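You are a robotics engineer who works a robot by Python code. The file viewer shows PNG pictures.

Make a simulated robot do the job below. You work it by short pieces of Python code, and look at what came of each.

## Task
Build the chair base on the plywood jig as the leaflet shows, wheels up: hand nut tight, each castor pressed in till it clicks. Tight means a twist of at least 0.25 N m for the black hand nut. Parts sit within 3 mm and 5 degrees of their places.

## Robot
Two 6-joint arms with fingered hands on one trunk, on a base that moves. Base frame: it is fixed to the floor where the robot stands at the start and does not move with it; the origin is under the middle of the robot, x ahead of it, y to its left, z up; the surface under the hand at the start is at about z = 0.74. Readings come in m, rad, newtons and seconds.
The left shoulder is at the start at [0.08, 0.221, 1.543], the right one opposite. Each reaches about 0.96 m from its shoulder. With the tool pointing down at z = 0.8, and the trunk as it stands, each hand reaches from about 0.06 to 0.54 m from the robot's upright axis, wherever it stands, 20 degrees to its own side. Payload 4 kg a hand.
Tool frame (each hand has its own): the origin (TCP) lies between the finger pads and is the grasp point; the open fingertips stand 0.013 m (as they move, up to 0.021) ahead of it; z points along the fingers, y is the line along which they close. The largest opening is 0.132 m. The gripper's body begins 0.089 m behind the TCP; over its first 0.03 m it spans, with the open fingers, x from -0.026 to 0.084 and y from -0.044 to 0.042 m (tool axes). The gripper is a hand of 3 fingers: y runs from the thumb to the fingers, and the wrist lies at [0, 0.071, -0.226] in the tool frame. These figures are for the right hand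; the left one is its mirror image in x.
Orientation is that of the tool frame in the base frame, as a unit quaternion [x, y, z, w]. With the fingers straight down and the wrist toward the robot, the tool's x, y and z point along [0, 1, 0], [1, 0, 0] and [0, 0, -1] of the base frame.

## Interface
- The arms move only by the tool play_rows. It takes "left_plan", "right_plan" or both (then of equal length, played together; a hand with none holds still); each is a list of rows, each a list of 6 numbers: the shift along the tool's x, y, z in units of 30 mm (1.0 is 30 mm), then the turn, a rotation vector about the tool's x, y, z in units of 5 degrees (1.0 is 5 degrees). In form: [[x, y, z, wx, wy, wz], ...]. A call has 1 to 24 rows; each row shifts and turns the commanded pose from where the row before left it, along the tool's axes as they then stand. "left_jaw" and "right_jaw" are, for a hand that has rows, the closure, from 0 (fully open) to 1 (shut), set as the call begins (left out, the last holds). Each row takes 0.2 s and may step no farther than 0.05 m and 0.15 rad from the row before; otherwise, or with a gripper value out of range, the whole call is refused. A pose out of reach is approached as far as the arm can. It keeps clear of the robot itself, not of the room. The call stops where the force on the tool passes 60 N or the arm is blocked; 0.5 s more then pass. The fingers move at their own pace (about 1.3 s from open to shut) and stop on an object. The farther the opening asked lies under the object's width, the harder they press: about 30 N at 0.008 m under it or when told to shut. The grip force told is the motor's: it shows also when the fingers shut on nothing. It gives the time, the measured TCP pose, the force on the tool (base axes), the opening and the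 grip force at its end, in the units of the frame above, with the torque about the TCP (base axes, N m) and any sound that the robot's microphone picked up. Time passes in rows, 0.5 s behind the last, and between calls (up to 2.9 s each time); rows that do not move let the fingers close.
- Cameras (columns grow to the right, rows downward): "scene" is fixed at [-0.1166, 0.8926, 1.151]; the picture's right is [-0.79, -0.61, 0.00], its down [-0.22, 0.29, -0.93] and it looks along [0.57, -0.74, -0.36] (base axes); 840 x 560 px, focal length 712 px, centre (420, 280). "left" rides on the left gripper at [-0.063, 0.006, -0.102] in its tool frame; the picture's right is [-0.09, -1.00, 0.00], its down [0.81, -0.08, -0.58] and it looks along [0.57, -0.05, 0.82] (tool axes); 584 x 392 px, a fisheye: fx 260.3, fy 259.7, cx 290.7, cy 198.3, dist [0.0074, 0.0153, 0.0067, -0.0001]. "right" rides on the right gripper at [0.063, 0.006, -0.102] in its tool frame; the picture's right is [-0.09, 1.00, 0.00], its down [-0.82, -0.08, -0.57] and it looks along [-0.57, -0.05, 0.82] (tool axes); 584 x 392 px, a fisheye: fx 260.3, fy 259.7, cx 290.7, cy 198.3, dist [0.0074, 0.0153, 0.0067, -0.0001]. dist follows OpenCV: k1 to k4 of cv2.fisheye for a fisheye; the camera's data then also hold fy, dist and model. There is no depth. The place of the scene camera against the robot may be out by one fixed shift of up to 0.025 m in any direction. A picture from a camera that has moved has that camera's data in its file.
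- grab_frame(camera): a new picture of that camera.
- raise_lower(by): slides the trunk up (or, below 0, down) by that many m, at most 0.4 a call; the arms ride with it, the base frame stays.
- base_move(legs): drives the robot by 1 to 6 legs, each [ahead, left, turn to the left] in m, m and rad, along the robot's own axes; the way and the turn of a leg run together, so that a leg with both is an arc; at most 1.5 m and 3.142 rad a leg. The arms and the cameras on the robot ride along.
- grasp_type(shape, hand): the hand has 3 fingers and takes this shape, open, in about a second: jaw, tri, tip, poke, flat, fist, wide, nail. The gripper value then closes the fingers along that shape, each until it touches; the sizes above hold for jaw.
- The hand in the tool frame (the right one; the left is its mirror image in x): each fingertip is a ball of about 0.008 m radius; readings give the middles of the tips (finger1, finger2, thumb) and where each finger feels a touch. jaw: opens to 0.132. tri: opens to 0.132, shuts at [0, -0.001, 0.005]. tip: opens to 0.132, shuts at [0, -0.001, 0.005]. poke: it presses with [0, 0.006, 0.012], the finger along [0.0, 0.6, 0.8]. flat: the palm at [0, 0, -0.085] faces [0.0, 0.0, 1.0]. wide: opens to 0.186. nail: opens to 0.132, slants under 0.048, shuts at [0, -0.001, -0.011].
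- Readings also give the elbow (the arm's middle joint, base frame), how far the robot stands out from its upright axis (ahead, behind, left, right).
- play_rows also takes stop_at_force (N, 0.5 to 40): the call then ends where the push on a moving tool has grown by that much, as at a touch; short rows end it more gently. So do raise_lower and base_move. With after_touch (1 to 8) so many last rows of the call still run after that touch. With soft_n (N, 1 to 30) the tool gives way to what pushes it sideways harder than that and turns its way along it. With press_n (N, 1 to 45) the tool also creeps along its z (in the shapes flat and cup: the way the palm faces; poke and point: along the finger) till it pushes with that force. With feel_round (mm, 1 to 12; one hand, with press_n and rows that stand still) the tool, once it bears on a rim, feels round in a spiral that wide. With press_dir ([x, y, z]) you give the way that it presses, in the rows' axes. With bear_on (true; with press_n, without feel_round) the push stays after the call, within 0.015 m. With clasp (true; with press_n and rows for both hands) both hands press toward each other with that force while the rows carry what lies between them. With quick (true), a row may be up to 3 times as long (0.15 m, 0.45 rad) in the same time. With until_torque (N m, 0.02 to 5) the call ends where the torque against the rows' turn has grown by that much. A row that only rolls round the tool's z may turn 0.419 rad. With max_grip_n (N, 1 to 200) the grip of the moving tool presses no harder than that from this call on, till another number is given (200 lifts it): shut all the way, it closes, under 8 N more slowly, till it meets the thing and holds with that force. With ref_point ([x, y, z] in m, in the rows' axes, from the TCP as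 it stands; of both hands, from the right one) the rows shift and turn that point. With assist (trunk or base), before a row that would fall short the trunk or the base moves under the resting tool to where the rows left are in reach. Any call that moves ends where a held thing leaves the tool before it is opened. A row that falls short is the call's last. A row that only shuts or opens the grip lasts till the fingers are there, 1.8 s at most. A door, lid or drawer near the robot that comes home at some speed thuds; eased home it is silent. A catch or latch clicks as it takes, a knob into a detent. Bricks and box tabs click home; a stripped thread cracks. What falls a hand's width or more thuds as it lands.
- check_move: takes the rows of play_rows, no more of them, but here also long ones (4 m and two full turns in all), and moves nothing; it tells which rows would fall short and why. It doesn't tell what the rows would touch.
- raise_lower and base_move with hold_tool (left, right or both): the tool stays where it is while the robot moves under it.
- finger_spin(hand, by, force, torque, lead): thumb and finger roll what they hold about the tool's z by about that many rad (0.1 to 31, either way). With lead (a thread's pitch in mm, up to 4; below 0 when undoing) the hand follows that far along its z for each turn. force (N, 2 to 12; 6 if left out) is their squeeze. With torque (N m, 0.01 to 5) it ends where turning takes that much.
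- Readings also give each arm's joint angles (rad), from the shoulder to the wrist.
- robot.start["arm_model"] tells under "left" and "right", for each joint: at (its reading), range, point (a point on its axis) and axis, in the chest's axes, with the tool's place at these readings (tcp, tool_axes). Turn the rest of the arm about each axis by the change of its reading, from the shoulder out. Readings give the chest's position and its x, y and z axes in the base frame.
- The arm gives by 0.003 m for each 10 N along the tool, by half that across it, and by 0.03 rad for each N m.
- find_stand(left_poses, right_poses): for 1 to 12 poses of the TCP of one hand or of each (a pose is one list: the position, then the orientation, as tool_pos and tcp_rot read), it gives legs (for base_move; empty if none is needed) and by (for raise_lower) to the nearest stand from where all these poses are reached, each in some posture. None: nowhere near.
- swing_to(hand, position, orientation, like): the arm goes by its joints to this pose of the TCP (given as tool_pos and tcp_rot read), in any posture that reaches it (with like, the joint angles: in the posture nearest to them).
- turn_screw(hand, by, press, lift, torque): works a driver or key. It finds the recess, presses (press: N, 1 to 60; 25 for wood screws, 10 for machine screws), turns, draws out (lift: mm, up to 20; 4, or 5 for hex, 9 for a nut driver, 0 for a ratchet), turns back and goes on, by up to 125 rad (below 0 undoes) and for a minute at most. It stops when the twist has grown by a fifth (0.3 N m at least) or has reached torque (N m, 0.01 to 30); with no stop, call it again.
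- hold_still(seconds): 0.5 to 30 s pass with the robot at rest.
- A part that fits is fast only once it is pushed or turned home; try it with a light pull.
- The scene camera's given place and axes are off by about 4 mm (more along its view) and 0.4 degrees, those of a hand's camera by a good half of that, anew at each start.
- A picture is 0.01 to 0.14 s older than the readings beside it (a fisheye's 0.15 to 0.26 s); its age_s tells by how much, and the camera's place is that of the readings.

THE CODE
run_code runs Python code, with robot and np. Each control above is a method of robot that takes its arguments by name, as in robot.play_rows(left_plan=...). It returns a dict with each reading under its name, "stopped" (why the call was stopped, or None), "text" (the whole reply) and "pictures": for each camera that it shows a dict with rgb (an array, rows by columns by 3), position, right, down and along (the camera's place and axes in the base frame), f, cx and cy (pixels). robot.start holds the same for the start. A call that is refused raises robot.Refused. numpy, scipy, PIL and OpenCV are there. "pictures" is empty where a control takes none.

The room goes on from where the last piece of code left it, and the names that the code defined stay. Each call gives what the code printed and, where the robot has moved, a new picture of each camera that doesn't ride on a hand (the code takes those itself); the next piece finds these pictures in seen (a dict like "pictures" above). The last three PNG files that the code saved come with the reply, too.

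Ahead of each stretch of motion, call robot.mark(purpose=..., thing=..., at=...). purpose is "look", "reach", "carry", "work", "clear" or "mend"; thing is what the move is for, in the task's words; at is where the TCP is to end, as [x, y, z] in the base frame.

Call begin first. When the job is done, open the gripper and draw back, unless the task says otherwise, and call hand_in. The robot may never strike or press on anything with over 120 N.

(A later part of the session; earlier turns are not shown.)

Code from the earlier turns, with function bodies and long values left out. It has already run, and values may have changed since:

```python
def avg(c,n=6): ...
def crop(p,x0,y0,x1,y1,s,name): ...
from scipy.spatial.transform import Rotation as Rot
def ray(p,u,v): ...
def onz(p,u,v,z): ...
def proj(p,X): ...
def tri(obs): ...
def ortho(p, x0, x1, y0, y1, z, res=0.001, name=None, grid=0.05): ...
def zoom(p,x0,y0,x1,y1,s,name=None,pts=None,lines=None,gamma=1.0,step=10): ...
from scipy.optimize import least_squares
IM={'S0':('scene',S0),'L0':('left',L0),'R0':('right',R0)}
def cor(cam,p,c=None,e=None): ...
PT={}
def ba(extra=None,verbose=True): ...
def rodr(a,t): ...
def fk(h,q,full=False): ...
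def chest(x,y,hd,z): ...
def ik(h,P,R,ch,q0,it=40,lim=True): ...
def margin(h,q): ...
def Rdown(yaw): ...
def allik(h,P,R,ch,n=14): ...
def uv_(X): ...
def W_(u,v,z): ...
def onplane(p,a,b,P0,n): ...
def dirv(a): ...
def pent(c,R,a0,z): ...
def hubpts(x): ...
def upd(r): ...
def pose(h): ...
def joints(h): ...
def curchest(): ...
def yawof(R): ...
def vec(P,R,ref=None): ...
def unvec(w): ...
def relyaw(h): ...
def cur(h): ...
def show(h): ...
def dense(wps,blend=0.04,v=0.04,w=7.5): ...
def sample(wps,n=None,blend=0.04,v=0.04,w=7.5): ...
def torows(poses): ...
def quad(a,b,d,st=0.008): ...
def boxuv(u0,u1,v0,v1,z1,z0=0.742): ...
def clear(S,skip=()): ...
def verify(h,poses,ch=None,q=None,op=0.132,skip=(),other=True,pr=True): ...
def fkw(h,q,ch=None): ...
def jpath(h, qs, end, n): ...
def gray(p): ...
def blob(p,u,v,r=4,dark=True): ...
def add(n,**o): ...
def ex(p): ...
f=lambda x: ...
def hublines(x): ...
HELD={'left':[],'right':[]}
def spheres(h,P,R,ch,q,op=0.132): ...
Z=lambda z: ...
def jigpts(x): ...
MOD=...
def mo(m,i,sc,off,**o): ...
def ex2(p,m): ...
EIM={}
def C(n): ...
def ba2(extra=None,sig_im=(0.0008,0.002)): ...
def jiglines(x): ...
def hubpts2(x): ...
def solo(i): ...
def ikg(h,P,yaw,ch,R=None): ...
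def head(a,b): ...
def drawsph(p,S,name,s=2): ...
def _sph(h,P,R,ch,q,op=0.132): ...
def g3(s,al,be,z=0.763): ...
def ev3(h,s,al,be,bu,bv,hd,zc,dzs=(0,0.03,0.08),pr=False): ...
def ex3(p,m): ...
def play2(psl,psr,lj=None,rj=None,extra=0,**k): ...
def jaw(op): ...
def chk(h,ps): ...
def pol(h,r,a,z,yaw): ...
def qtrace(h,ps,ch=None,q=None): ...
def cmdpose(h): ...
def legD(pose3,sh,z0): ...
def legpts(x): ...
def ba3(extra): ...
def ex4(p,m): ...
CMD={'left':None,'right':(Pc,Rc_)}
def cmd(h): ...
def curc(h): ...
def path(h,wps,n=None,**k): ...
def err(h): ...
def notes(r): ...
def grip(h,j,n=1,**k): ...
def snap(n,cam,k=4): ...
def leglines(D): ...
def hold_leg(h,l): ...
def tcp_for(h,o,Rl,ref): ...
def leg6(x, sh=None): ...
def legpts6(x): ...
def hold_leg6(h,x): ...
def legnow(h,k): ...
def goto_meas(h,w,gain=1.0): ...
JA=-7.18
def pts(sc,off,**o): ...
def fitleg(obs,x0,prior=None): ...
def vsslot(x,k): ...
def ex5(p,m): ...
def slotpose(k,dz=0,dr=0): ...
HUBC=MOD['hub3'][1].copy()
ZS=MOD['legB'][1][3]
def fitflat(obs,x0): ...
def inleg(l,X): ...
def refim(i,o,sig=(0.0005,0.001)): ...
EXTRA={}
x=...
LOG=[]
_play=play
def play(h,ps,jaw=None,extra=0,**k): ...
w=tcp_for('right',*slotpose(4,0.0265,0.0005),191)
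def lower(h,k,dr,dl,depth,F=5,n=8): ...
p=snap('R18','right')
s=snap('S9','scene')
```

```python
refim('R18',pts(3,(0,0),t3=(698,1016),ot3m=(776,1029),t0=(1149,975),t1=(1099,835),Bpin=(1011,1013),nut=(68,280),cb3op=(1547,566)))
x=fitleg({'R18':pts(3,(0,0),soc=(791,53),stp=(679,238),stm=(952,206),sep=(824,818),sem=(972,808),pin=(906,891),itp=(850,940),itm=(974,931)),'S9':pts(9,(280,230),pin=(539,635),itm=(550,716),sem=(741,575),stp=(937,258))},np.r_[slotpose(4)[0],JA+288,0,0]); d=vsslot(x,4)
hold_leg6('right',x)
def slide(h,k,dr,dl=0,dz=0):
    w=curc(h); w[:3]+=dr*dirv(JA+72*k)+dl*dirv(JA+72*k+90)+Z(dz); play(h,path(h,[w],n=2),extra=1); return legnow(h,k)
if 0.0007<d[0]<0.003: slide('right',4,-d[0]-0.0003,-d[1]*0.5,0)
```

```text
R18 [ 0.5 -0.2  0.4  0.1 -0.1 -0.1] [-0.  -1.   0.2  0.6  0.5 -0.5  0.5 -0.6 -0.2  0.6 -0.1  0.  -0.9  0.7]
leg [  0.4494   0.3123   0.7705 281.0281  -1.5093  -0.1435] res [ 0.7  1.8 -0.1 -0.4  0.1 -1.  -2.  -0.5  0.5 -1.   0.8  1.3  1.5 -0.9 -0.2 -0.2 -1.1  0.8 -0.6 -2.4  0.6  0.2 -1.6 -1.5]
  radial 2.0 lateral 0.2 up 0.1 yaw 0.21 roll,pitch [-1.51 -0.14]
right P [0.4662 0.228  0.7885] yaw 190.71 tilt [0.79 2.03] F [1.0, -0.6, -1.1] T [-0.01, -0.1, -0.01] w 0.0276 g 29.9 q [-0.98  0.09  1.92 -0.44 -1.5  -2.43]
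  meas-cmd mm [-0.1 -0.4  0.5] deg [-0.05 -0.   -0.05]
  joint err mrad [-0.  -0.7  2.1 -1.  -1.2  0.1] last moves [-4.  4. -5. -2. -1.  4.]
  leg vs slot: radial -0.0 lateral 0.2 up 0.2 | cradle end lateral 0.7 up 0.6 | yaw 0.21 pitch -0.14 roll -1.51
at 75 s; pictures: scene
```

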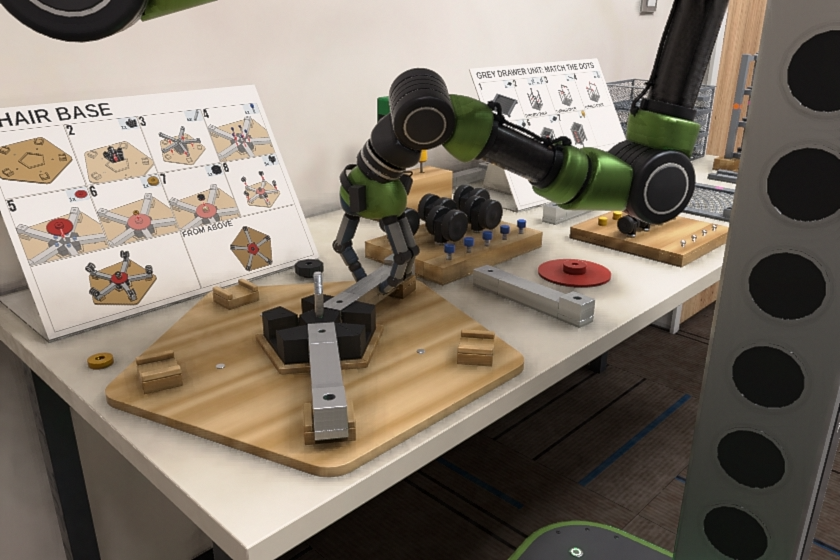

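```python
HELD['right']=[]; c=curc('right')
robot.mark(purpose='clear',thing='leg',at=[0.475,0.225,0.885])
grip('right',jaw(0.05))
ps=path('right',[np.r_[c[:2],0.84,c[3]],(0.48,0.22,0.885,185)],v=0.03,blend=0.03); verify('right',ps,op=0.05)
play('right',ps,extra=2)
p=snap('R19','right'); s=snap('S10','scene'); zoom(p,0,0,584,392,3,'a.png',step=20,gamma=0.8); zoom(s,280,230,430,350,9,'b.png',gamma=0.7)
```

```text
right P [0.4663 0.2283 0.788 ] yaw 190.71 tilt [0.95 2.04] F [0.4, -0.4, 0.5] T [-0.03, 0.0, 0.0] w 0.0507 g 0.1 q [-0.98  0.09  1.92 -0.44 -1.5  -2.43]
  tips [[0.0123, 0.0322, 0.005], [-0.0122, 0.032, 0.0049], [0.0001, -0.0338, 0.0036]] touch None
right 5 rows; ikerr 0.0000 margin (0.26, 4, 5) dq 0.08 clear (0.052, 'hub', 'finger', 0) other arm 0.175 qend [-0.97  0.22  2.05 -0.52 -1.75 -2.5 ]
right P [0.481  0.22   0.8854] yaw 185.11 tilt [ 0.08 -0.08] F [-0.2, 0.3, 0.0] T [0.02, 0.03, 0.04] w 0.0509 g 0.1 q [-0.97  0.22  2.07 -0.53 -1.76 -2.5 ]
  meas-cmd mm [1.  0.  0.4] deg [ 0.11  0.08 -0.08]
  joint err mrad [ 2.1  0.5  0.3  1.9  2.6 -2.2] last moves [  21.   90.   74.  -56. -168.  -29.]
at 78 s; pictures: scene, a.png, b.png
```

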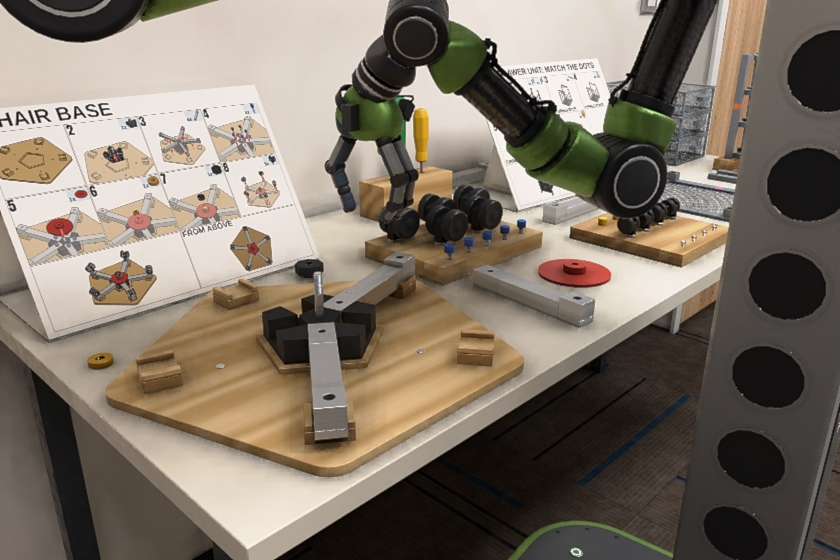

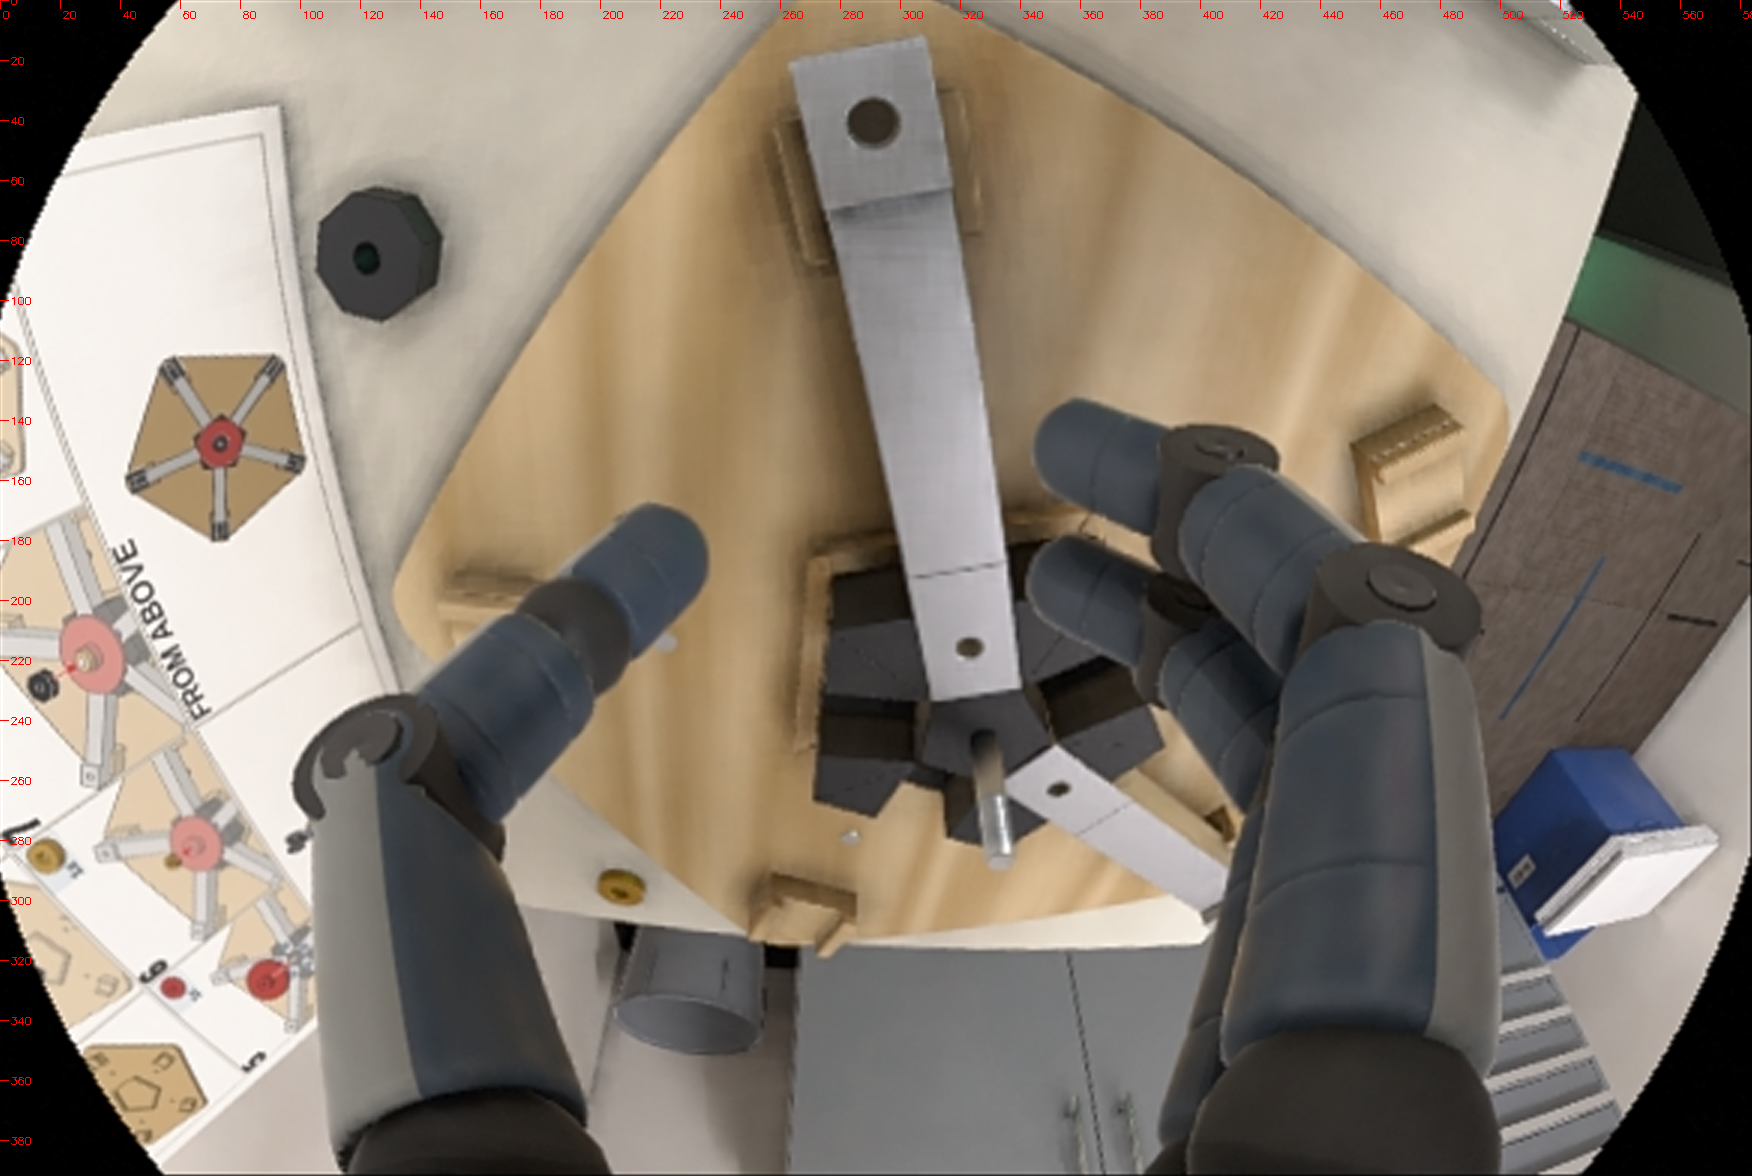

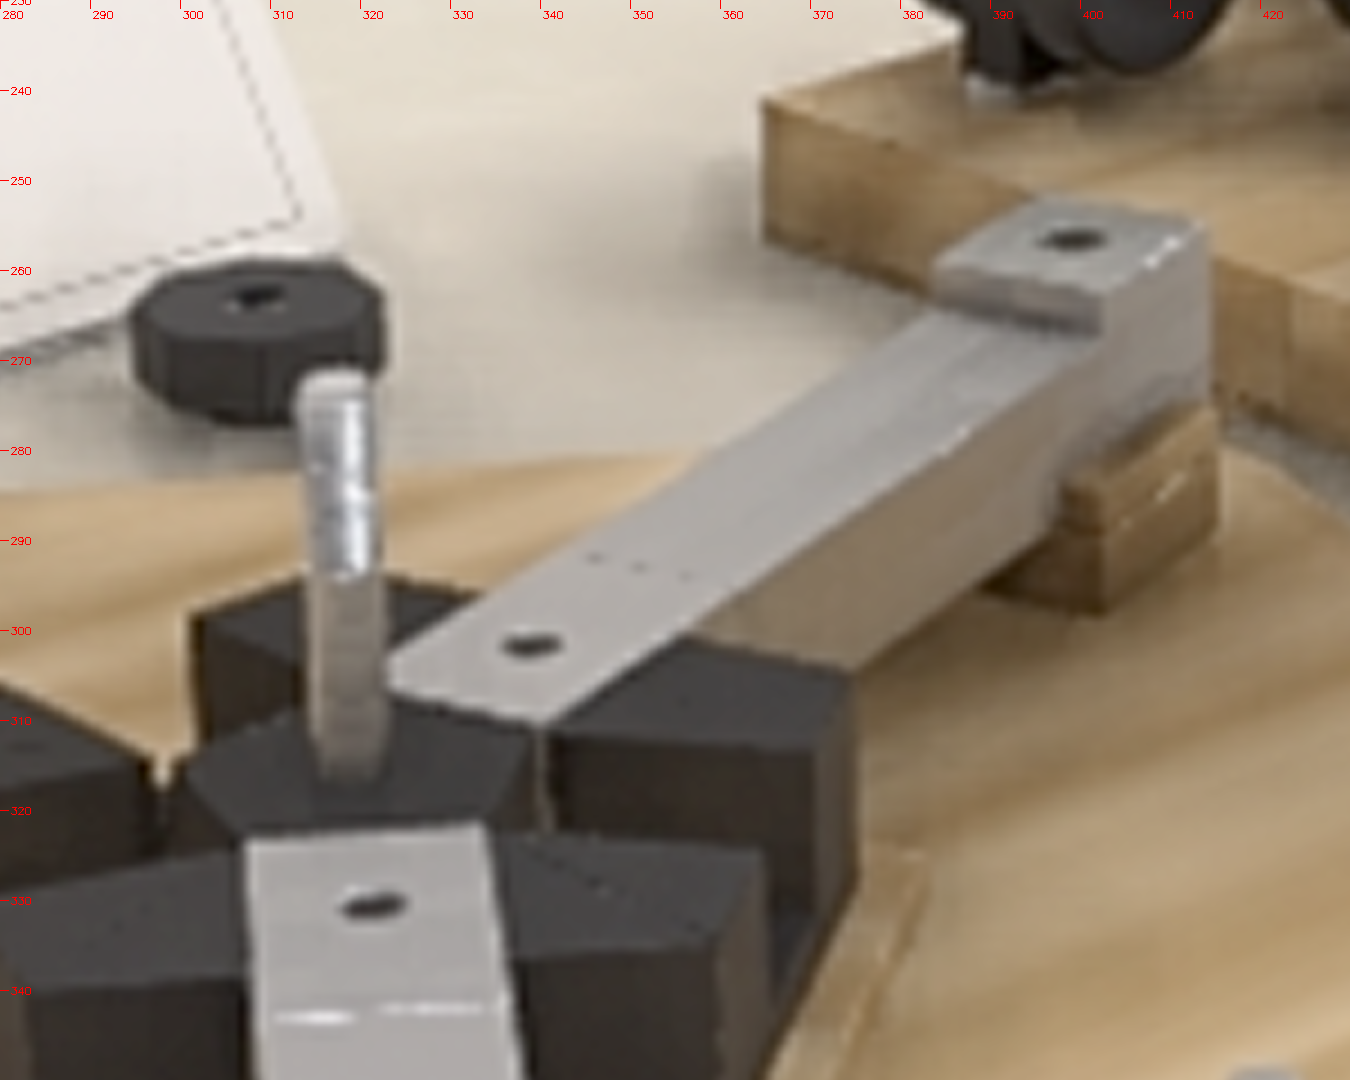

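```python
refim('R19',pts(3,(0,0),t3=(812,801),ot3m=(874,818),t0=(1164,746),Bpin=(1058,789),nut=(366,258),cb3op=(1435,404),cb3ip=(1350,446),s1=(850,837),washer=(622,892)))
LEG={2:np.r_[MOD['legB'][1][:2],ZS,MOD['legB'][1][2],0,0]}
x=fitleg({'R19':pts(3,(0,0),soc=(873,122),otp=(789,63),otm=(925,35),stp=(826,212),stm=(952,186),sep=(913,578),sem=(1005,562),pin=(969,647),itp=(932,701),itm=(1020,688)),'S10':pts(9,(280,230),pin=(531,645),itm=(543,723),soc=(1072,239),stp=(932,262),stm=(1103,290),otm=(1210,225))},np.r_[slotpose(4)[0],JA+288,0,0],prior=[1,1,.0005,10,.1,.1]); vsslot(x,4); LEG[4]=x
def intool(p,P,R,u,v,x):
    X=onplane(p,u,v,P+R[:,0]*x,R[:,0]); return (R.T@(X-P)).round(4)
P,R=unvec(np.array([0.3851,0.3957,0.8743,222.2,.16,-.2])); p=C('R13'); s=C('S7')
print('thumb knuckle',intool(p,P,R,362/3,742/3,.011),intool(p,P,R,290/3,780/3,.011),'finger knuckle',intool(p,P,R,1412/3,592/3,.023),intool(p,P,R,1494/3,620/3,.023))
im=zoom(s,250,0,520,300,5,'a.png',gamma=0.8,pts=[P+R@[0,y,z] for y in np.arange(-.06,.121,.02) for z in np.arange(-.28,.01,.02)])
zoom(C('R13'),40,140,120,260,9,'b.png',gamma=0.5); zoom(C('L0'),135,70,200,260,6,'c.png',gamma=0.5)
```

```text
R19 [ 0.1 -0.1  0.4 -0.2 -0.1 -0.6] [ 0.4 -0.4  0.3 -0.1  0.2  0.1  0.1  0.1  0.1  0.2 -1.   0.2 -0.1 -0.8  0.1  0.3 -0.7  0.2]
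leg [  0.4489   0.3144   0.7701 280.7208   0.0029  -0.0123] res [-0.3  1.4  0.3 -0.6 -0.9  0.5 -1.4 -0.6  0.1  0.9 -3.8  0.5  0.6  0.4  0.1  0.8  0.5 -0.1 -0.1 -0.5  0.5  0.4  0.3 -0.6  0.8  1.   1.4 -0.2  0.9  0.7  0.3
 -1.2  0.   0.  -0.4 -0.   0.  -0.1]
  radial -0.2 lateral 0.1 up -0.2 yaw -0.10 roll,pitch [ 0.   -0.01]
thumb knuckle [ 0.011  -0.0519 -0.0519] [ 0.011  -0.0594 -0.0578] finger knuckle [ 0.023   0.0508 -0.055 ] [ 0.023   0.0569 -0.0599]
at 78 s; pictures: a.png, b.png, c.png
```

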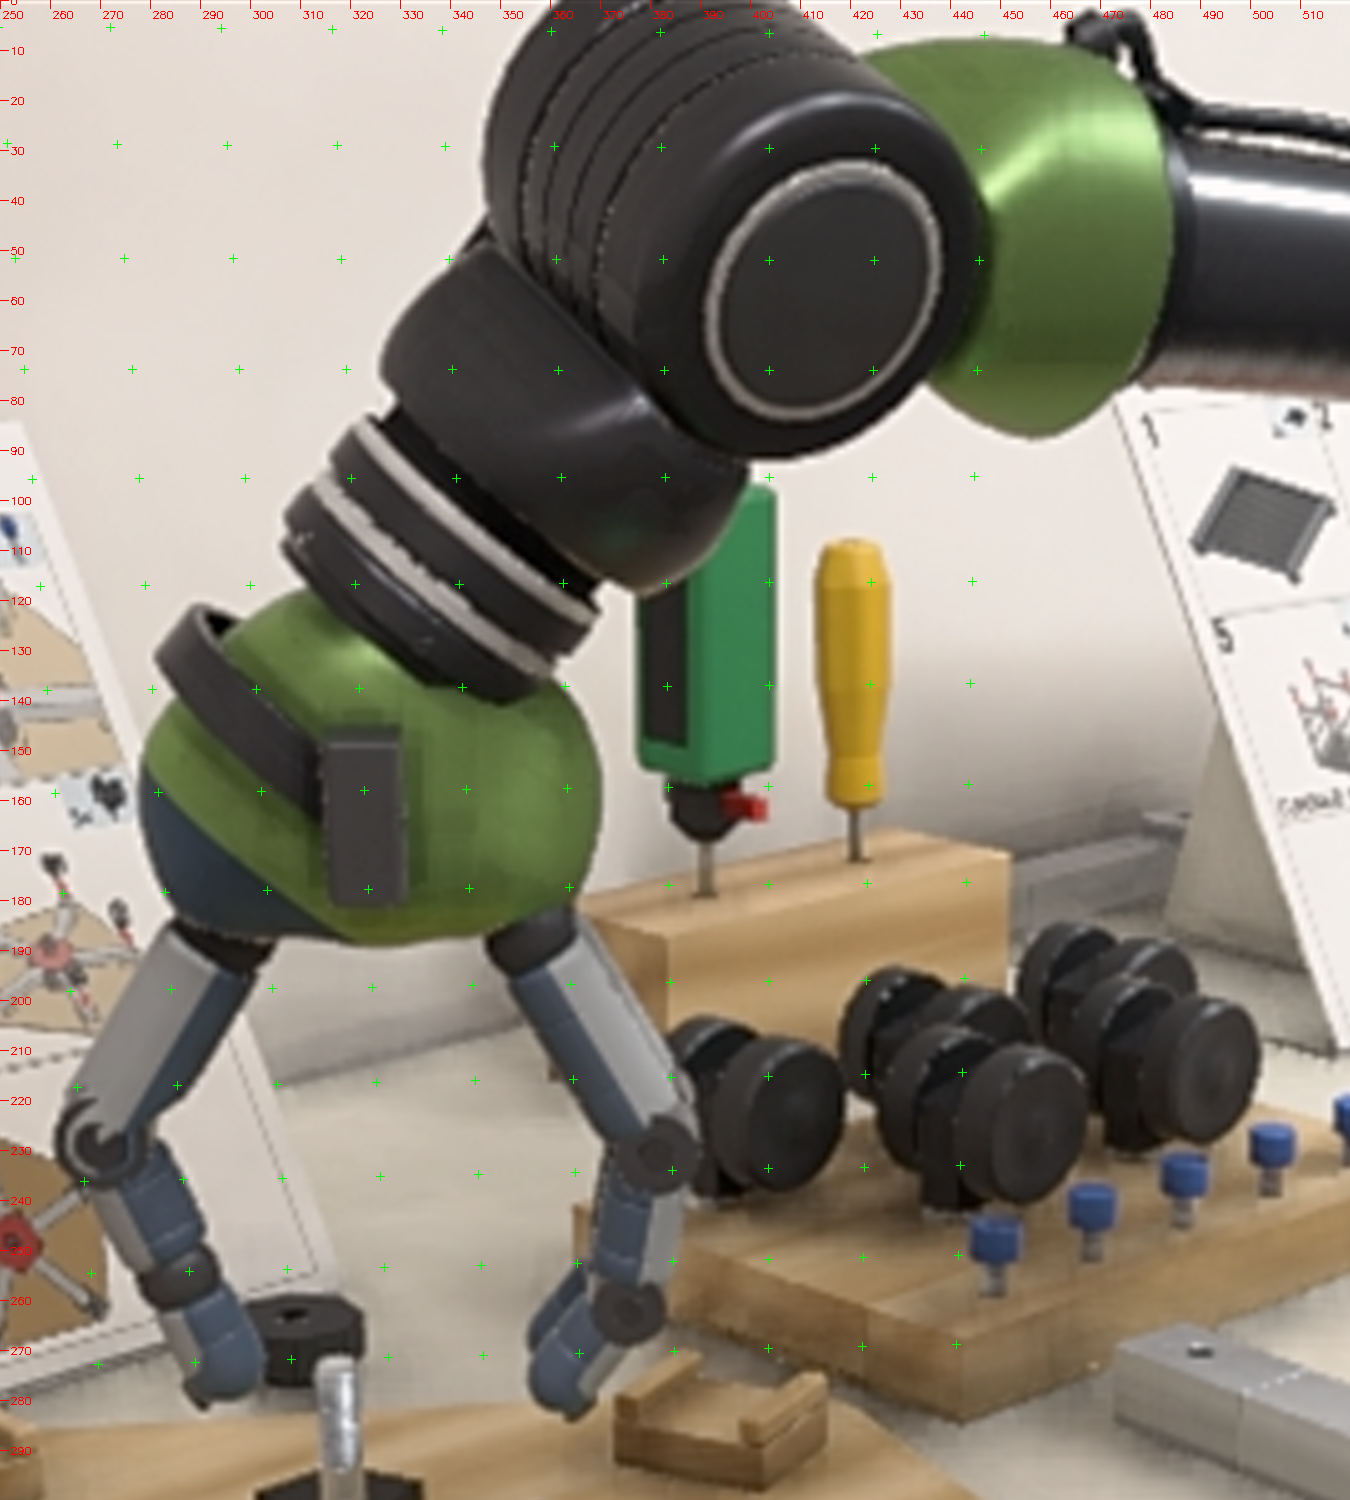

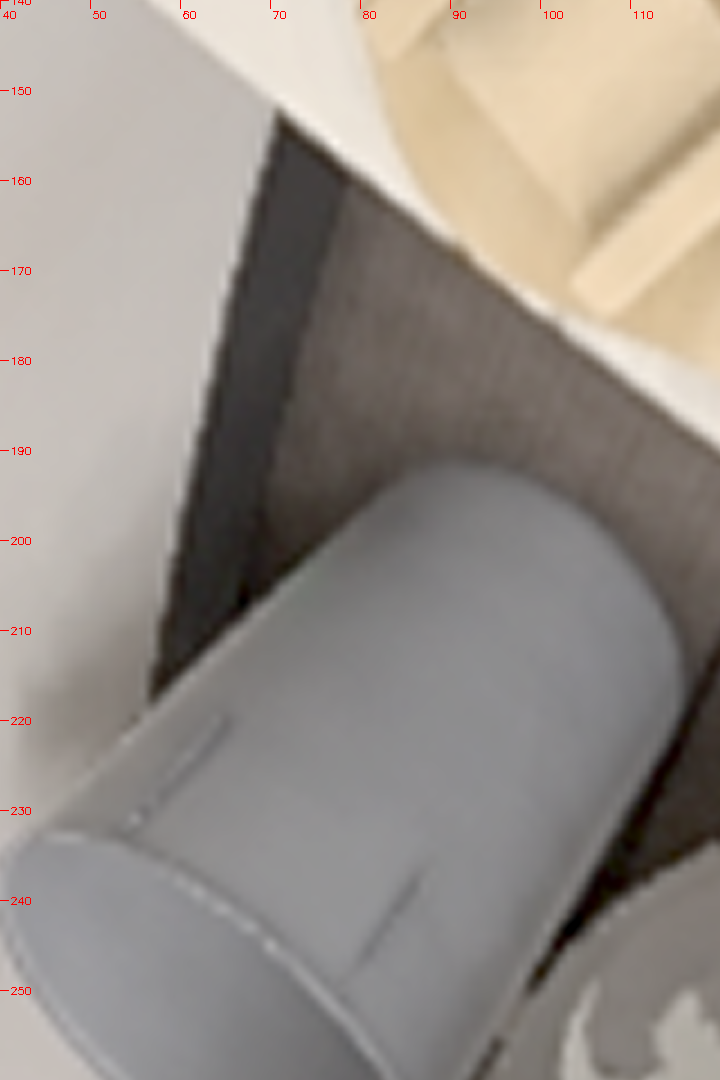

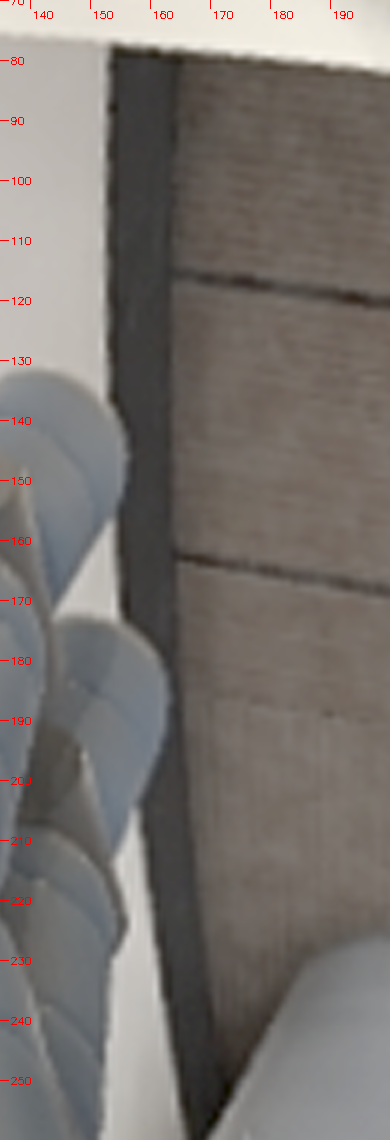

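```python
print('baseboard',[uv_(onz(C('R13'),*a,0)) for a in[(79,160),(72.5,182)]],[uv_(onz(C('L0'),*a,0)) for a in[(165,85),(163.8,140),(170,235)]])
for hb in(0.08,0.1): print(hb,[uv_(onz(C('R13'),*a,hb)) for a in[(71,152),(56.5,217)]],[uv_(onz(C('L0'),*a,hb)) for a in[(153,85),(153,125),(162,235)]])
def ring(c,a,r,n=24):
    e1=np.cross(a,[0.3,0.5,0.8]); e1/=np.linalg.norm(e1); e2=np.cross(a,e1); return [c+r*(np.cos(t)*e1+np.sin(t)*e2) for t in np.linspace(0,2*np.pi,n+1)]
def armframe(h,P,R,ch,q):
    c,Rc=ch; p,T,pt,ax=fk(h,q,True); pt=pt@Rc.T+c; ax=ax@Rc.T; pt=pt+(P-(Rc@p+c)); d=(pt[3]-pt[4])/np.linalg.norm(pt[3]-pt[4]); return pt,ax,d
def armlines(h,P,R,ch,q):
    pt,ax,d=armframe(h,P,R,ch,q); w=pt[4]; e=(pt[5]-w)/np.linalg.norm(pt[5]-w)
    return [ring(w+s*0.044*ax[4],ax[4],0.034) for s in(1,-1)]+[ring(w+t*d,d,r) for t,r in[(.05,.037),(.08,.034),(.14,.025),(.2,.036)]]+[ring(w+t*e,e,r) for t,r in[(.045,.036),(.08,.028)]]
zoom(C('S10'),320,0,620,200,5.5,'a.png',gamma=0.6,lines=armlines('right',*pose('right'),curchest(),joints('right')))
P,R=unvec(np.array([0.3851,0.3957,0.8743,222.2,.16,-.2])); ch=chest(0.1045,0.103,0.002,1.4435); q,e=ik('right',P,R,ch,[-1.26,.29,1.41,-.37,-1.09,-2.55])
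zoom(C('S7'),280,0,620,200,5,'b.png',gamma=0.6,lines=armlines('right',P,R,ch,q))
P,R=unvec(np.array([0.42,0.3594,0.7893,172.94,.41,.06])); q,e=ik('right',P,R,ch,[-1.24,.41,.99,-.71,-1.3,-1.62])
zoom(C('S3'),280,30,620,240,5,'c.png',gamma=0.6,lines=armlines('right',P,R,ch,q))
```

```text
baseboard [array([0.8736, 1.4819, 0.    ]), array([0.8764, 1.6674, 0.    ])] [array([0.8678, 0.8401, 0.    ]), array([0.8709, 1.1018, 0.    ]), array([0.8761, 1.7177, 0.    ])]
0.08 [array([0.8904, 1.3831, 0.08  ]), array([0.8954, 1.9598, 0.08  ])] [array([0.8853, 0.8247, 0.08  ]), array([0.8853, 0.9988, 0.08  ]), array([0.8896, 1.6451, 0.08  ])]
0.1 [array([0.8789, 1.3609, 0.1   ]), array([0.8838, 1.9248, 0.1   ])] [array([0.8751, 0.8197, 0.1   ]), array([0.875 , 0.9902, 0.1   ]), array([0.8793, 1.6233, 0.1   ])]
at 78 s; pictures: a.png, b.png, c.png
```

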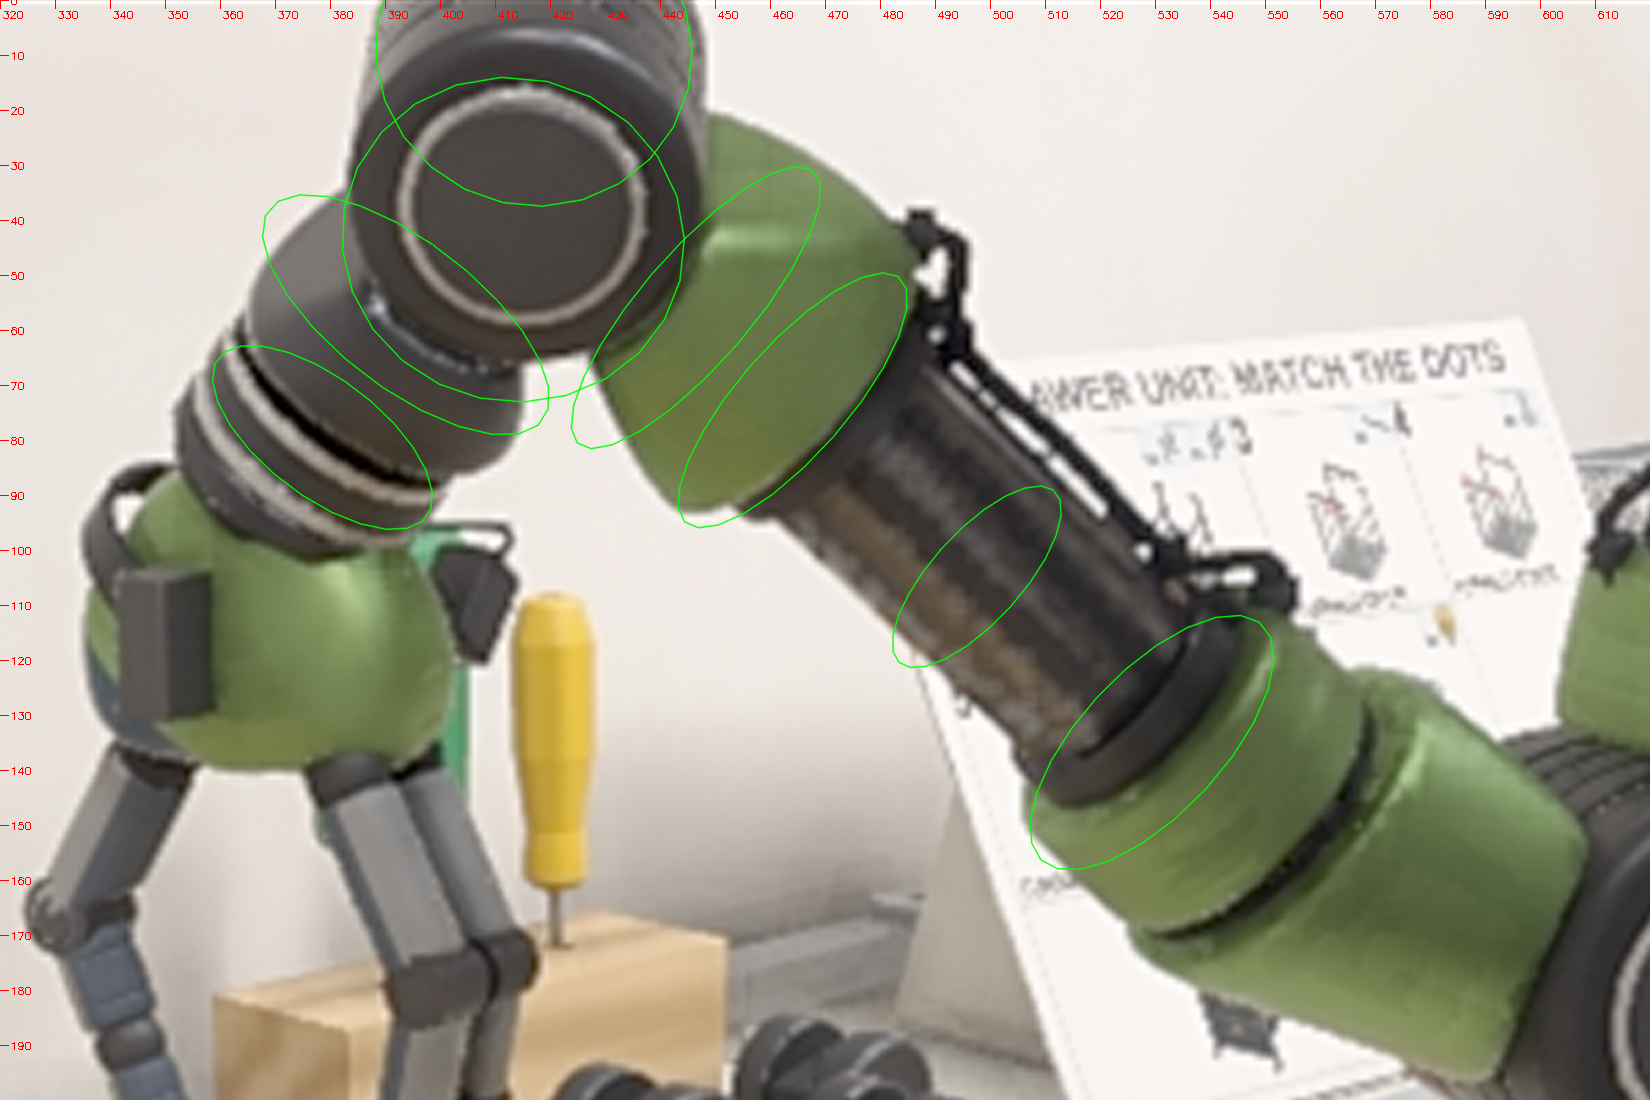

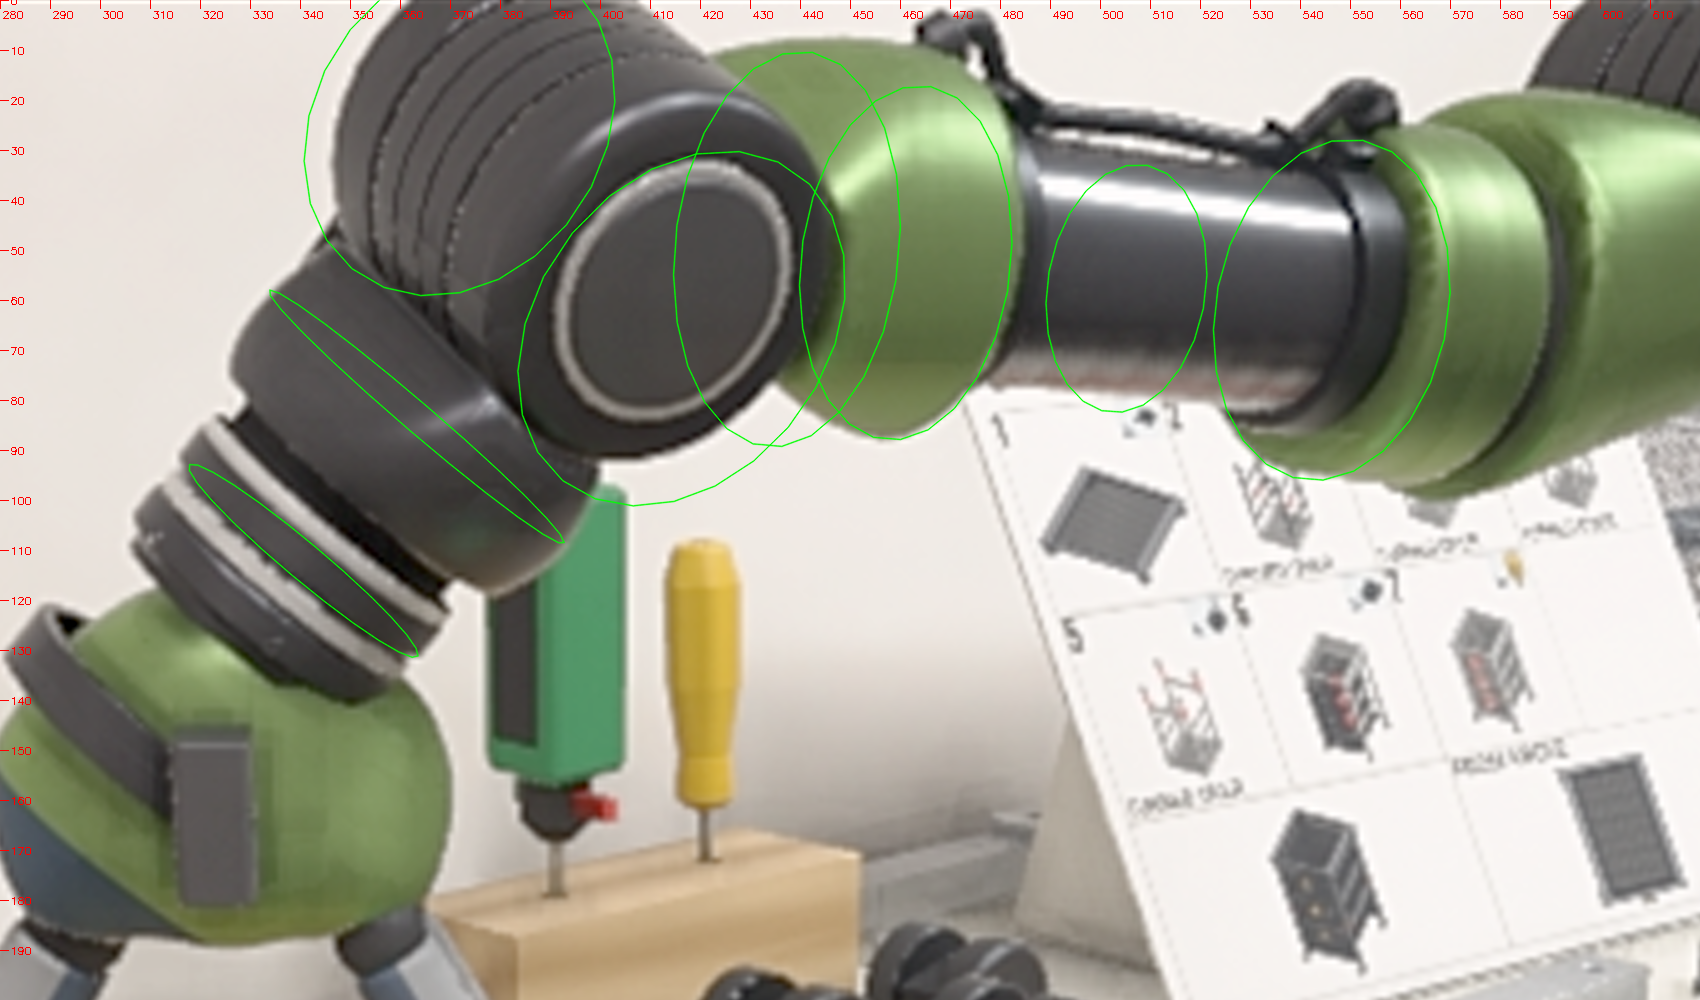

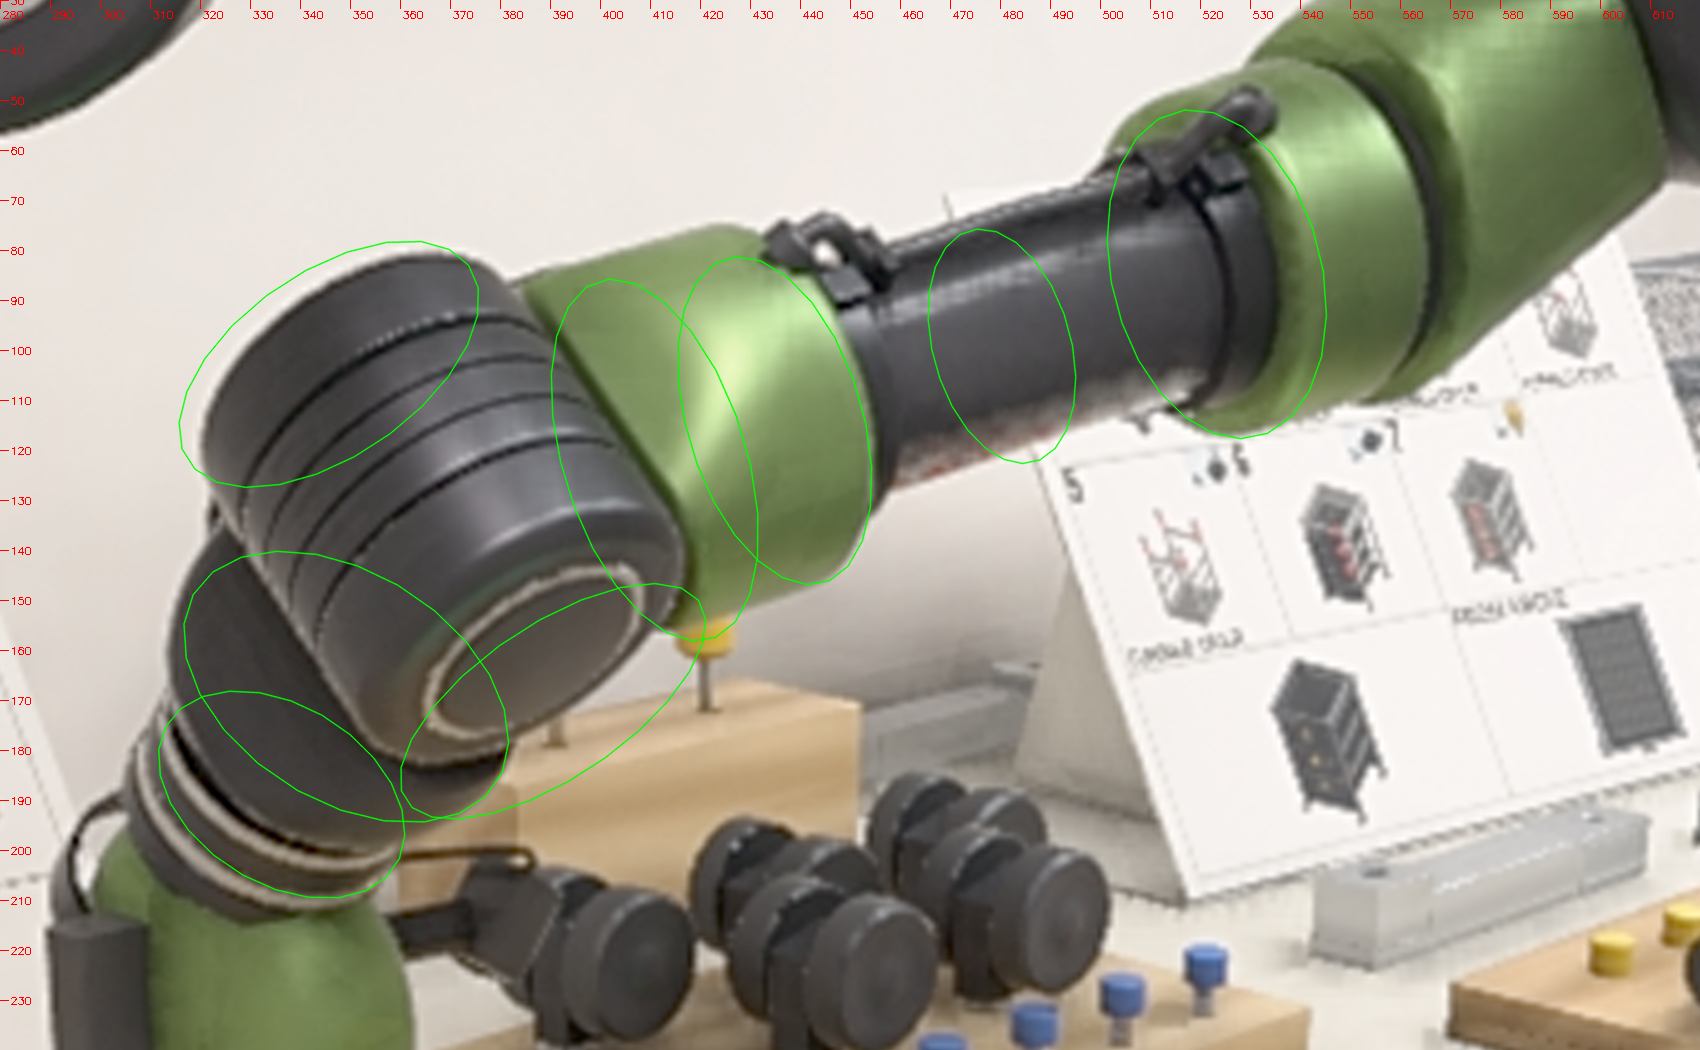

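```python
def vline(obs):
    A=[];b=[]
    for p,u,v in obs:
        o,d=ray(p,u,v); n=np.array([-d[1],d[0]]); n/=np.linalg.norm(n); A.append(n); b.append(n@o[:2])
    X=np.linalg.lstsq(np.array(A),np.array(b),rcond=None)[0]; return X,(np.array(A)@X-b).round(4)
b0=np.array([0.1006,0.1022])
zoom(C('R13'),440,40,584,260,5,'a.png',gamma=0.5); zoom(C('R19'),470,20,584,160,7,'b.png',gamma=0.5); zoom(C('S0'),560,200,840,470,5,'c.png',gamma=0.5)
X,e=vline([(C('S10'),767,0),(C('S10'),671,559),(C('R13'),469,131),(C('R13'),583,241)]); print('front-left edge',X-b0,e)
print('rear-left on y=.06',onplane(C('S10'),803,559,np.r_[b0+[0,.06],0],np.array([0,1,0]))[:2]-b0)
```

```text
front-left edge [-0.0665  0.1448] [-0.      0.0002 -0.0057  0.0057]
rear-left on y=.06 [-0.1805  0.06  ]
at 78 s; pictures: a.png, b.png, c.png
```

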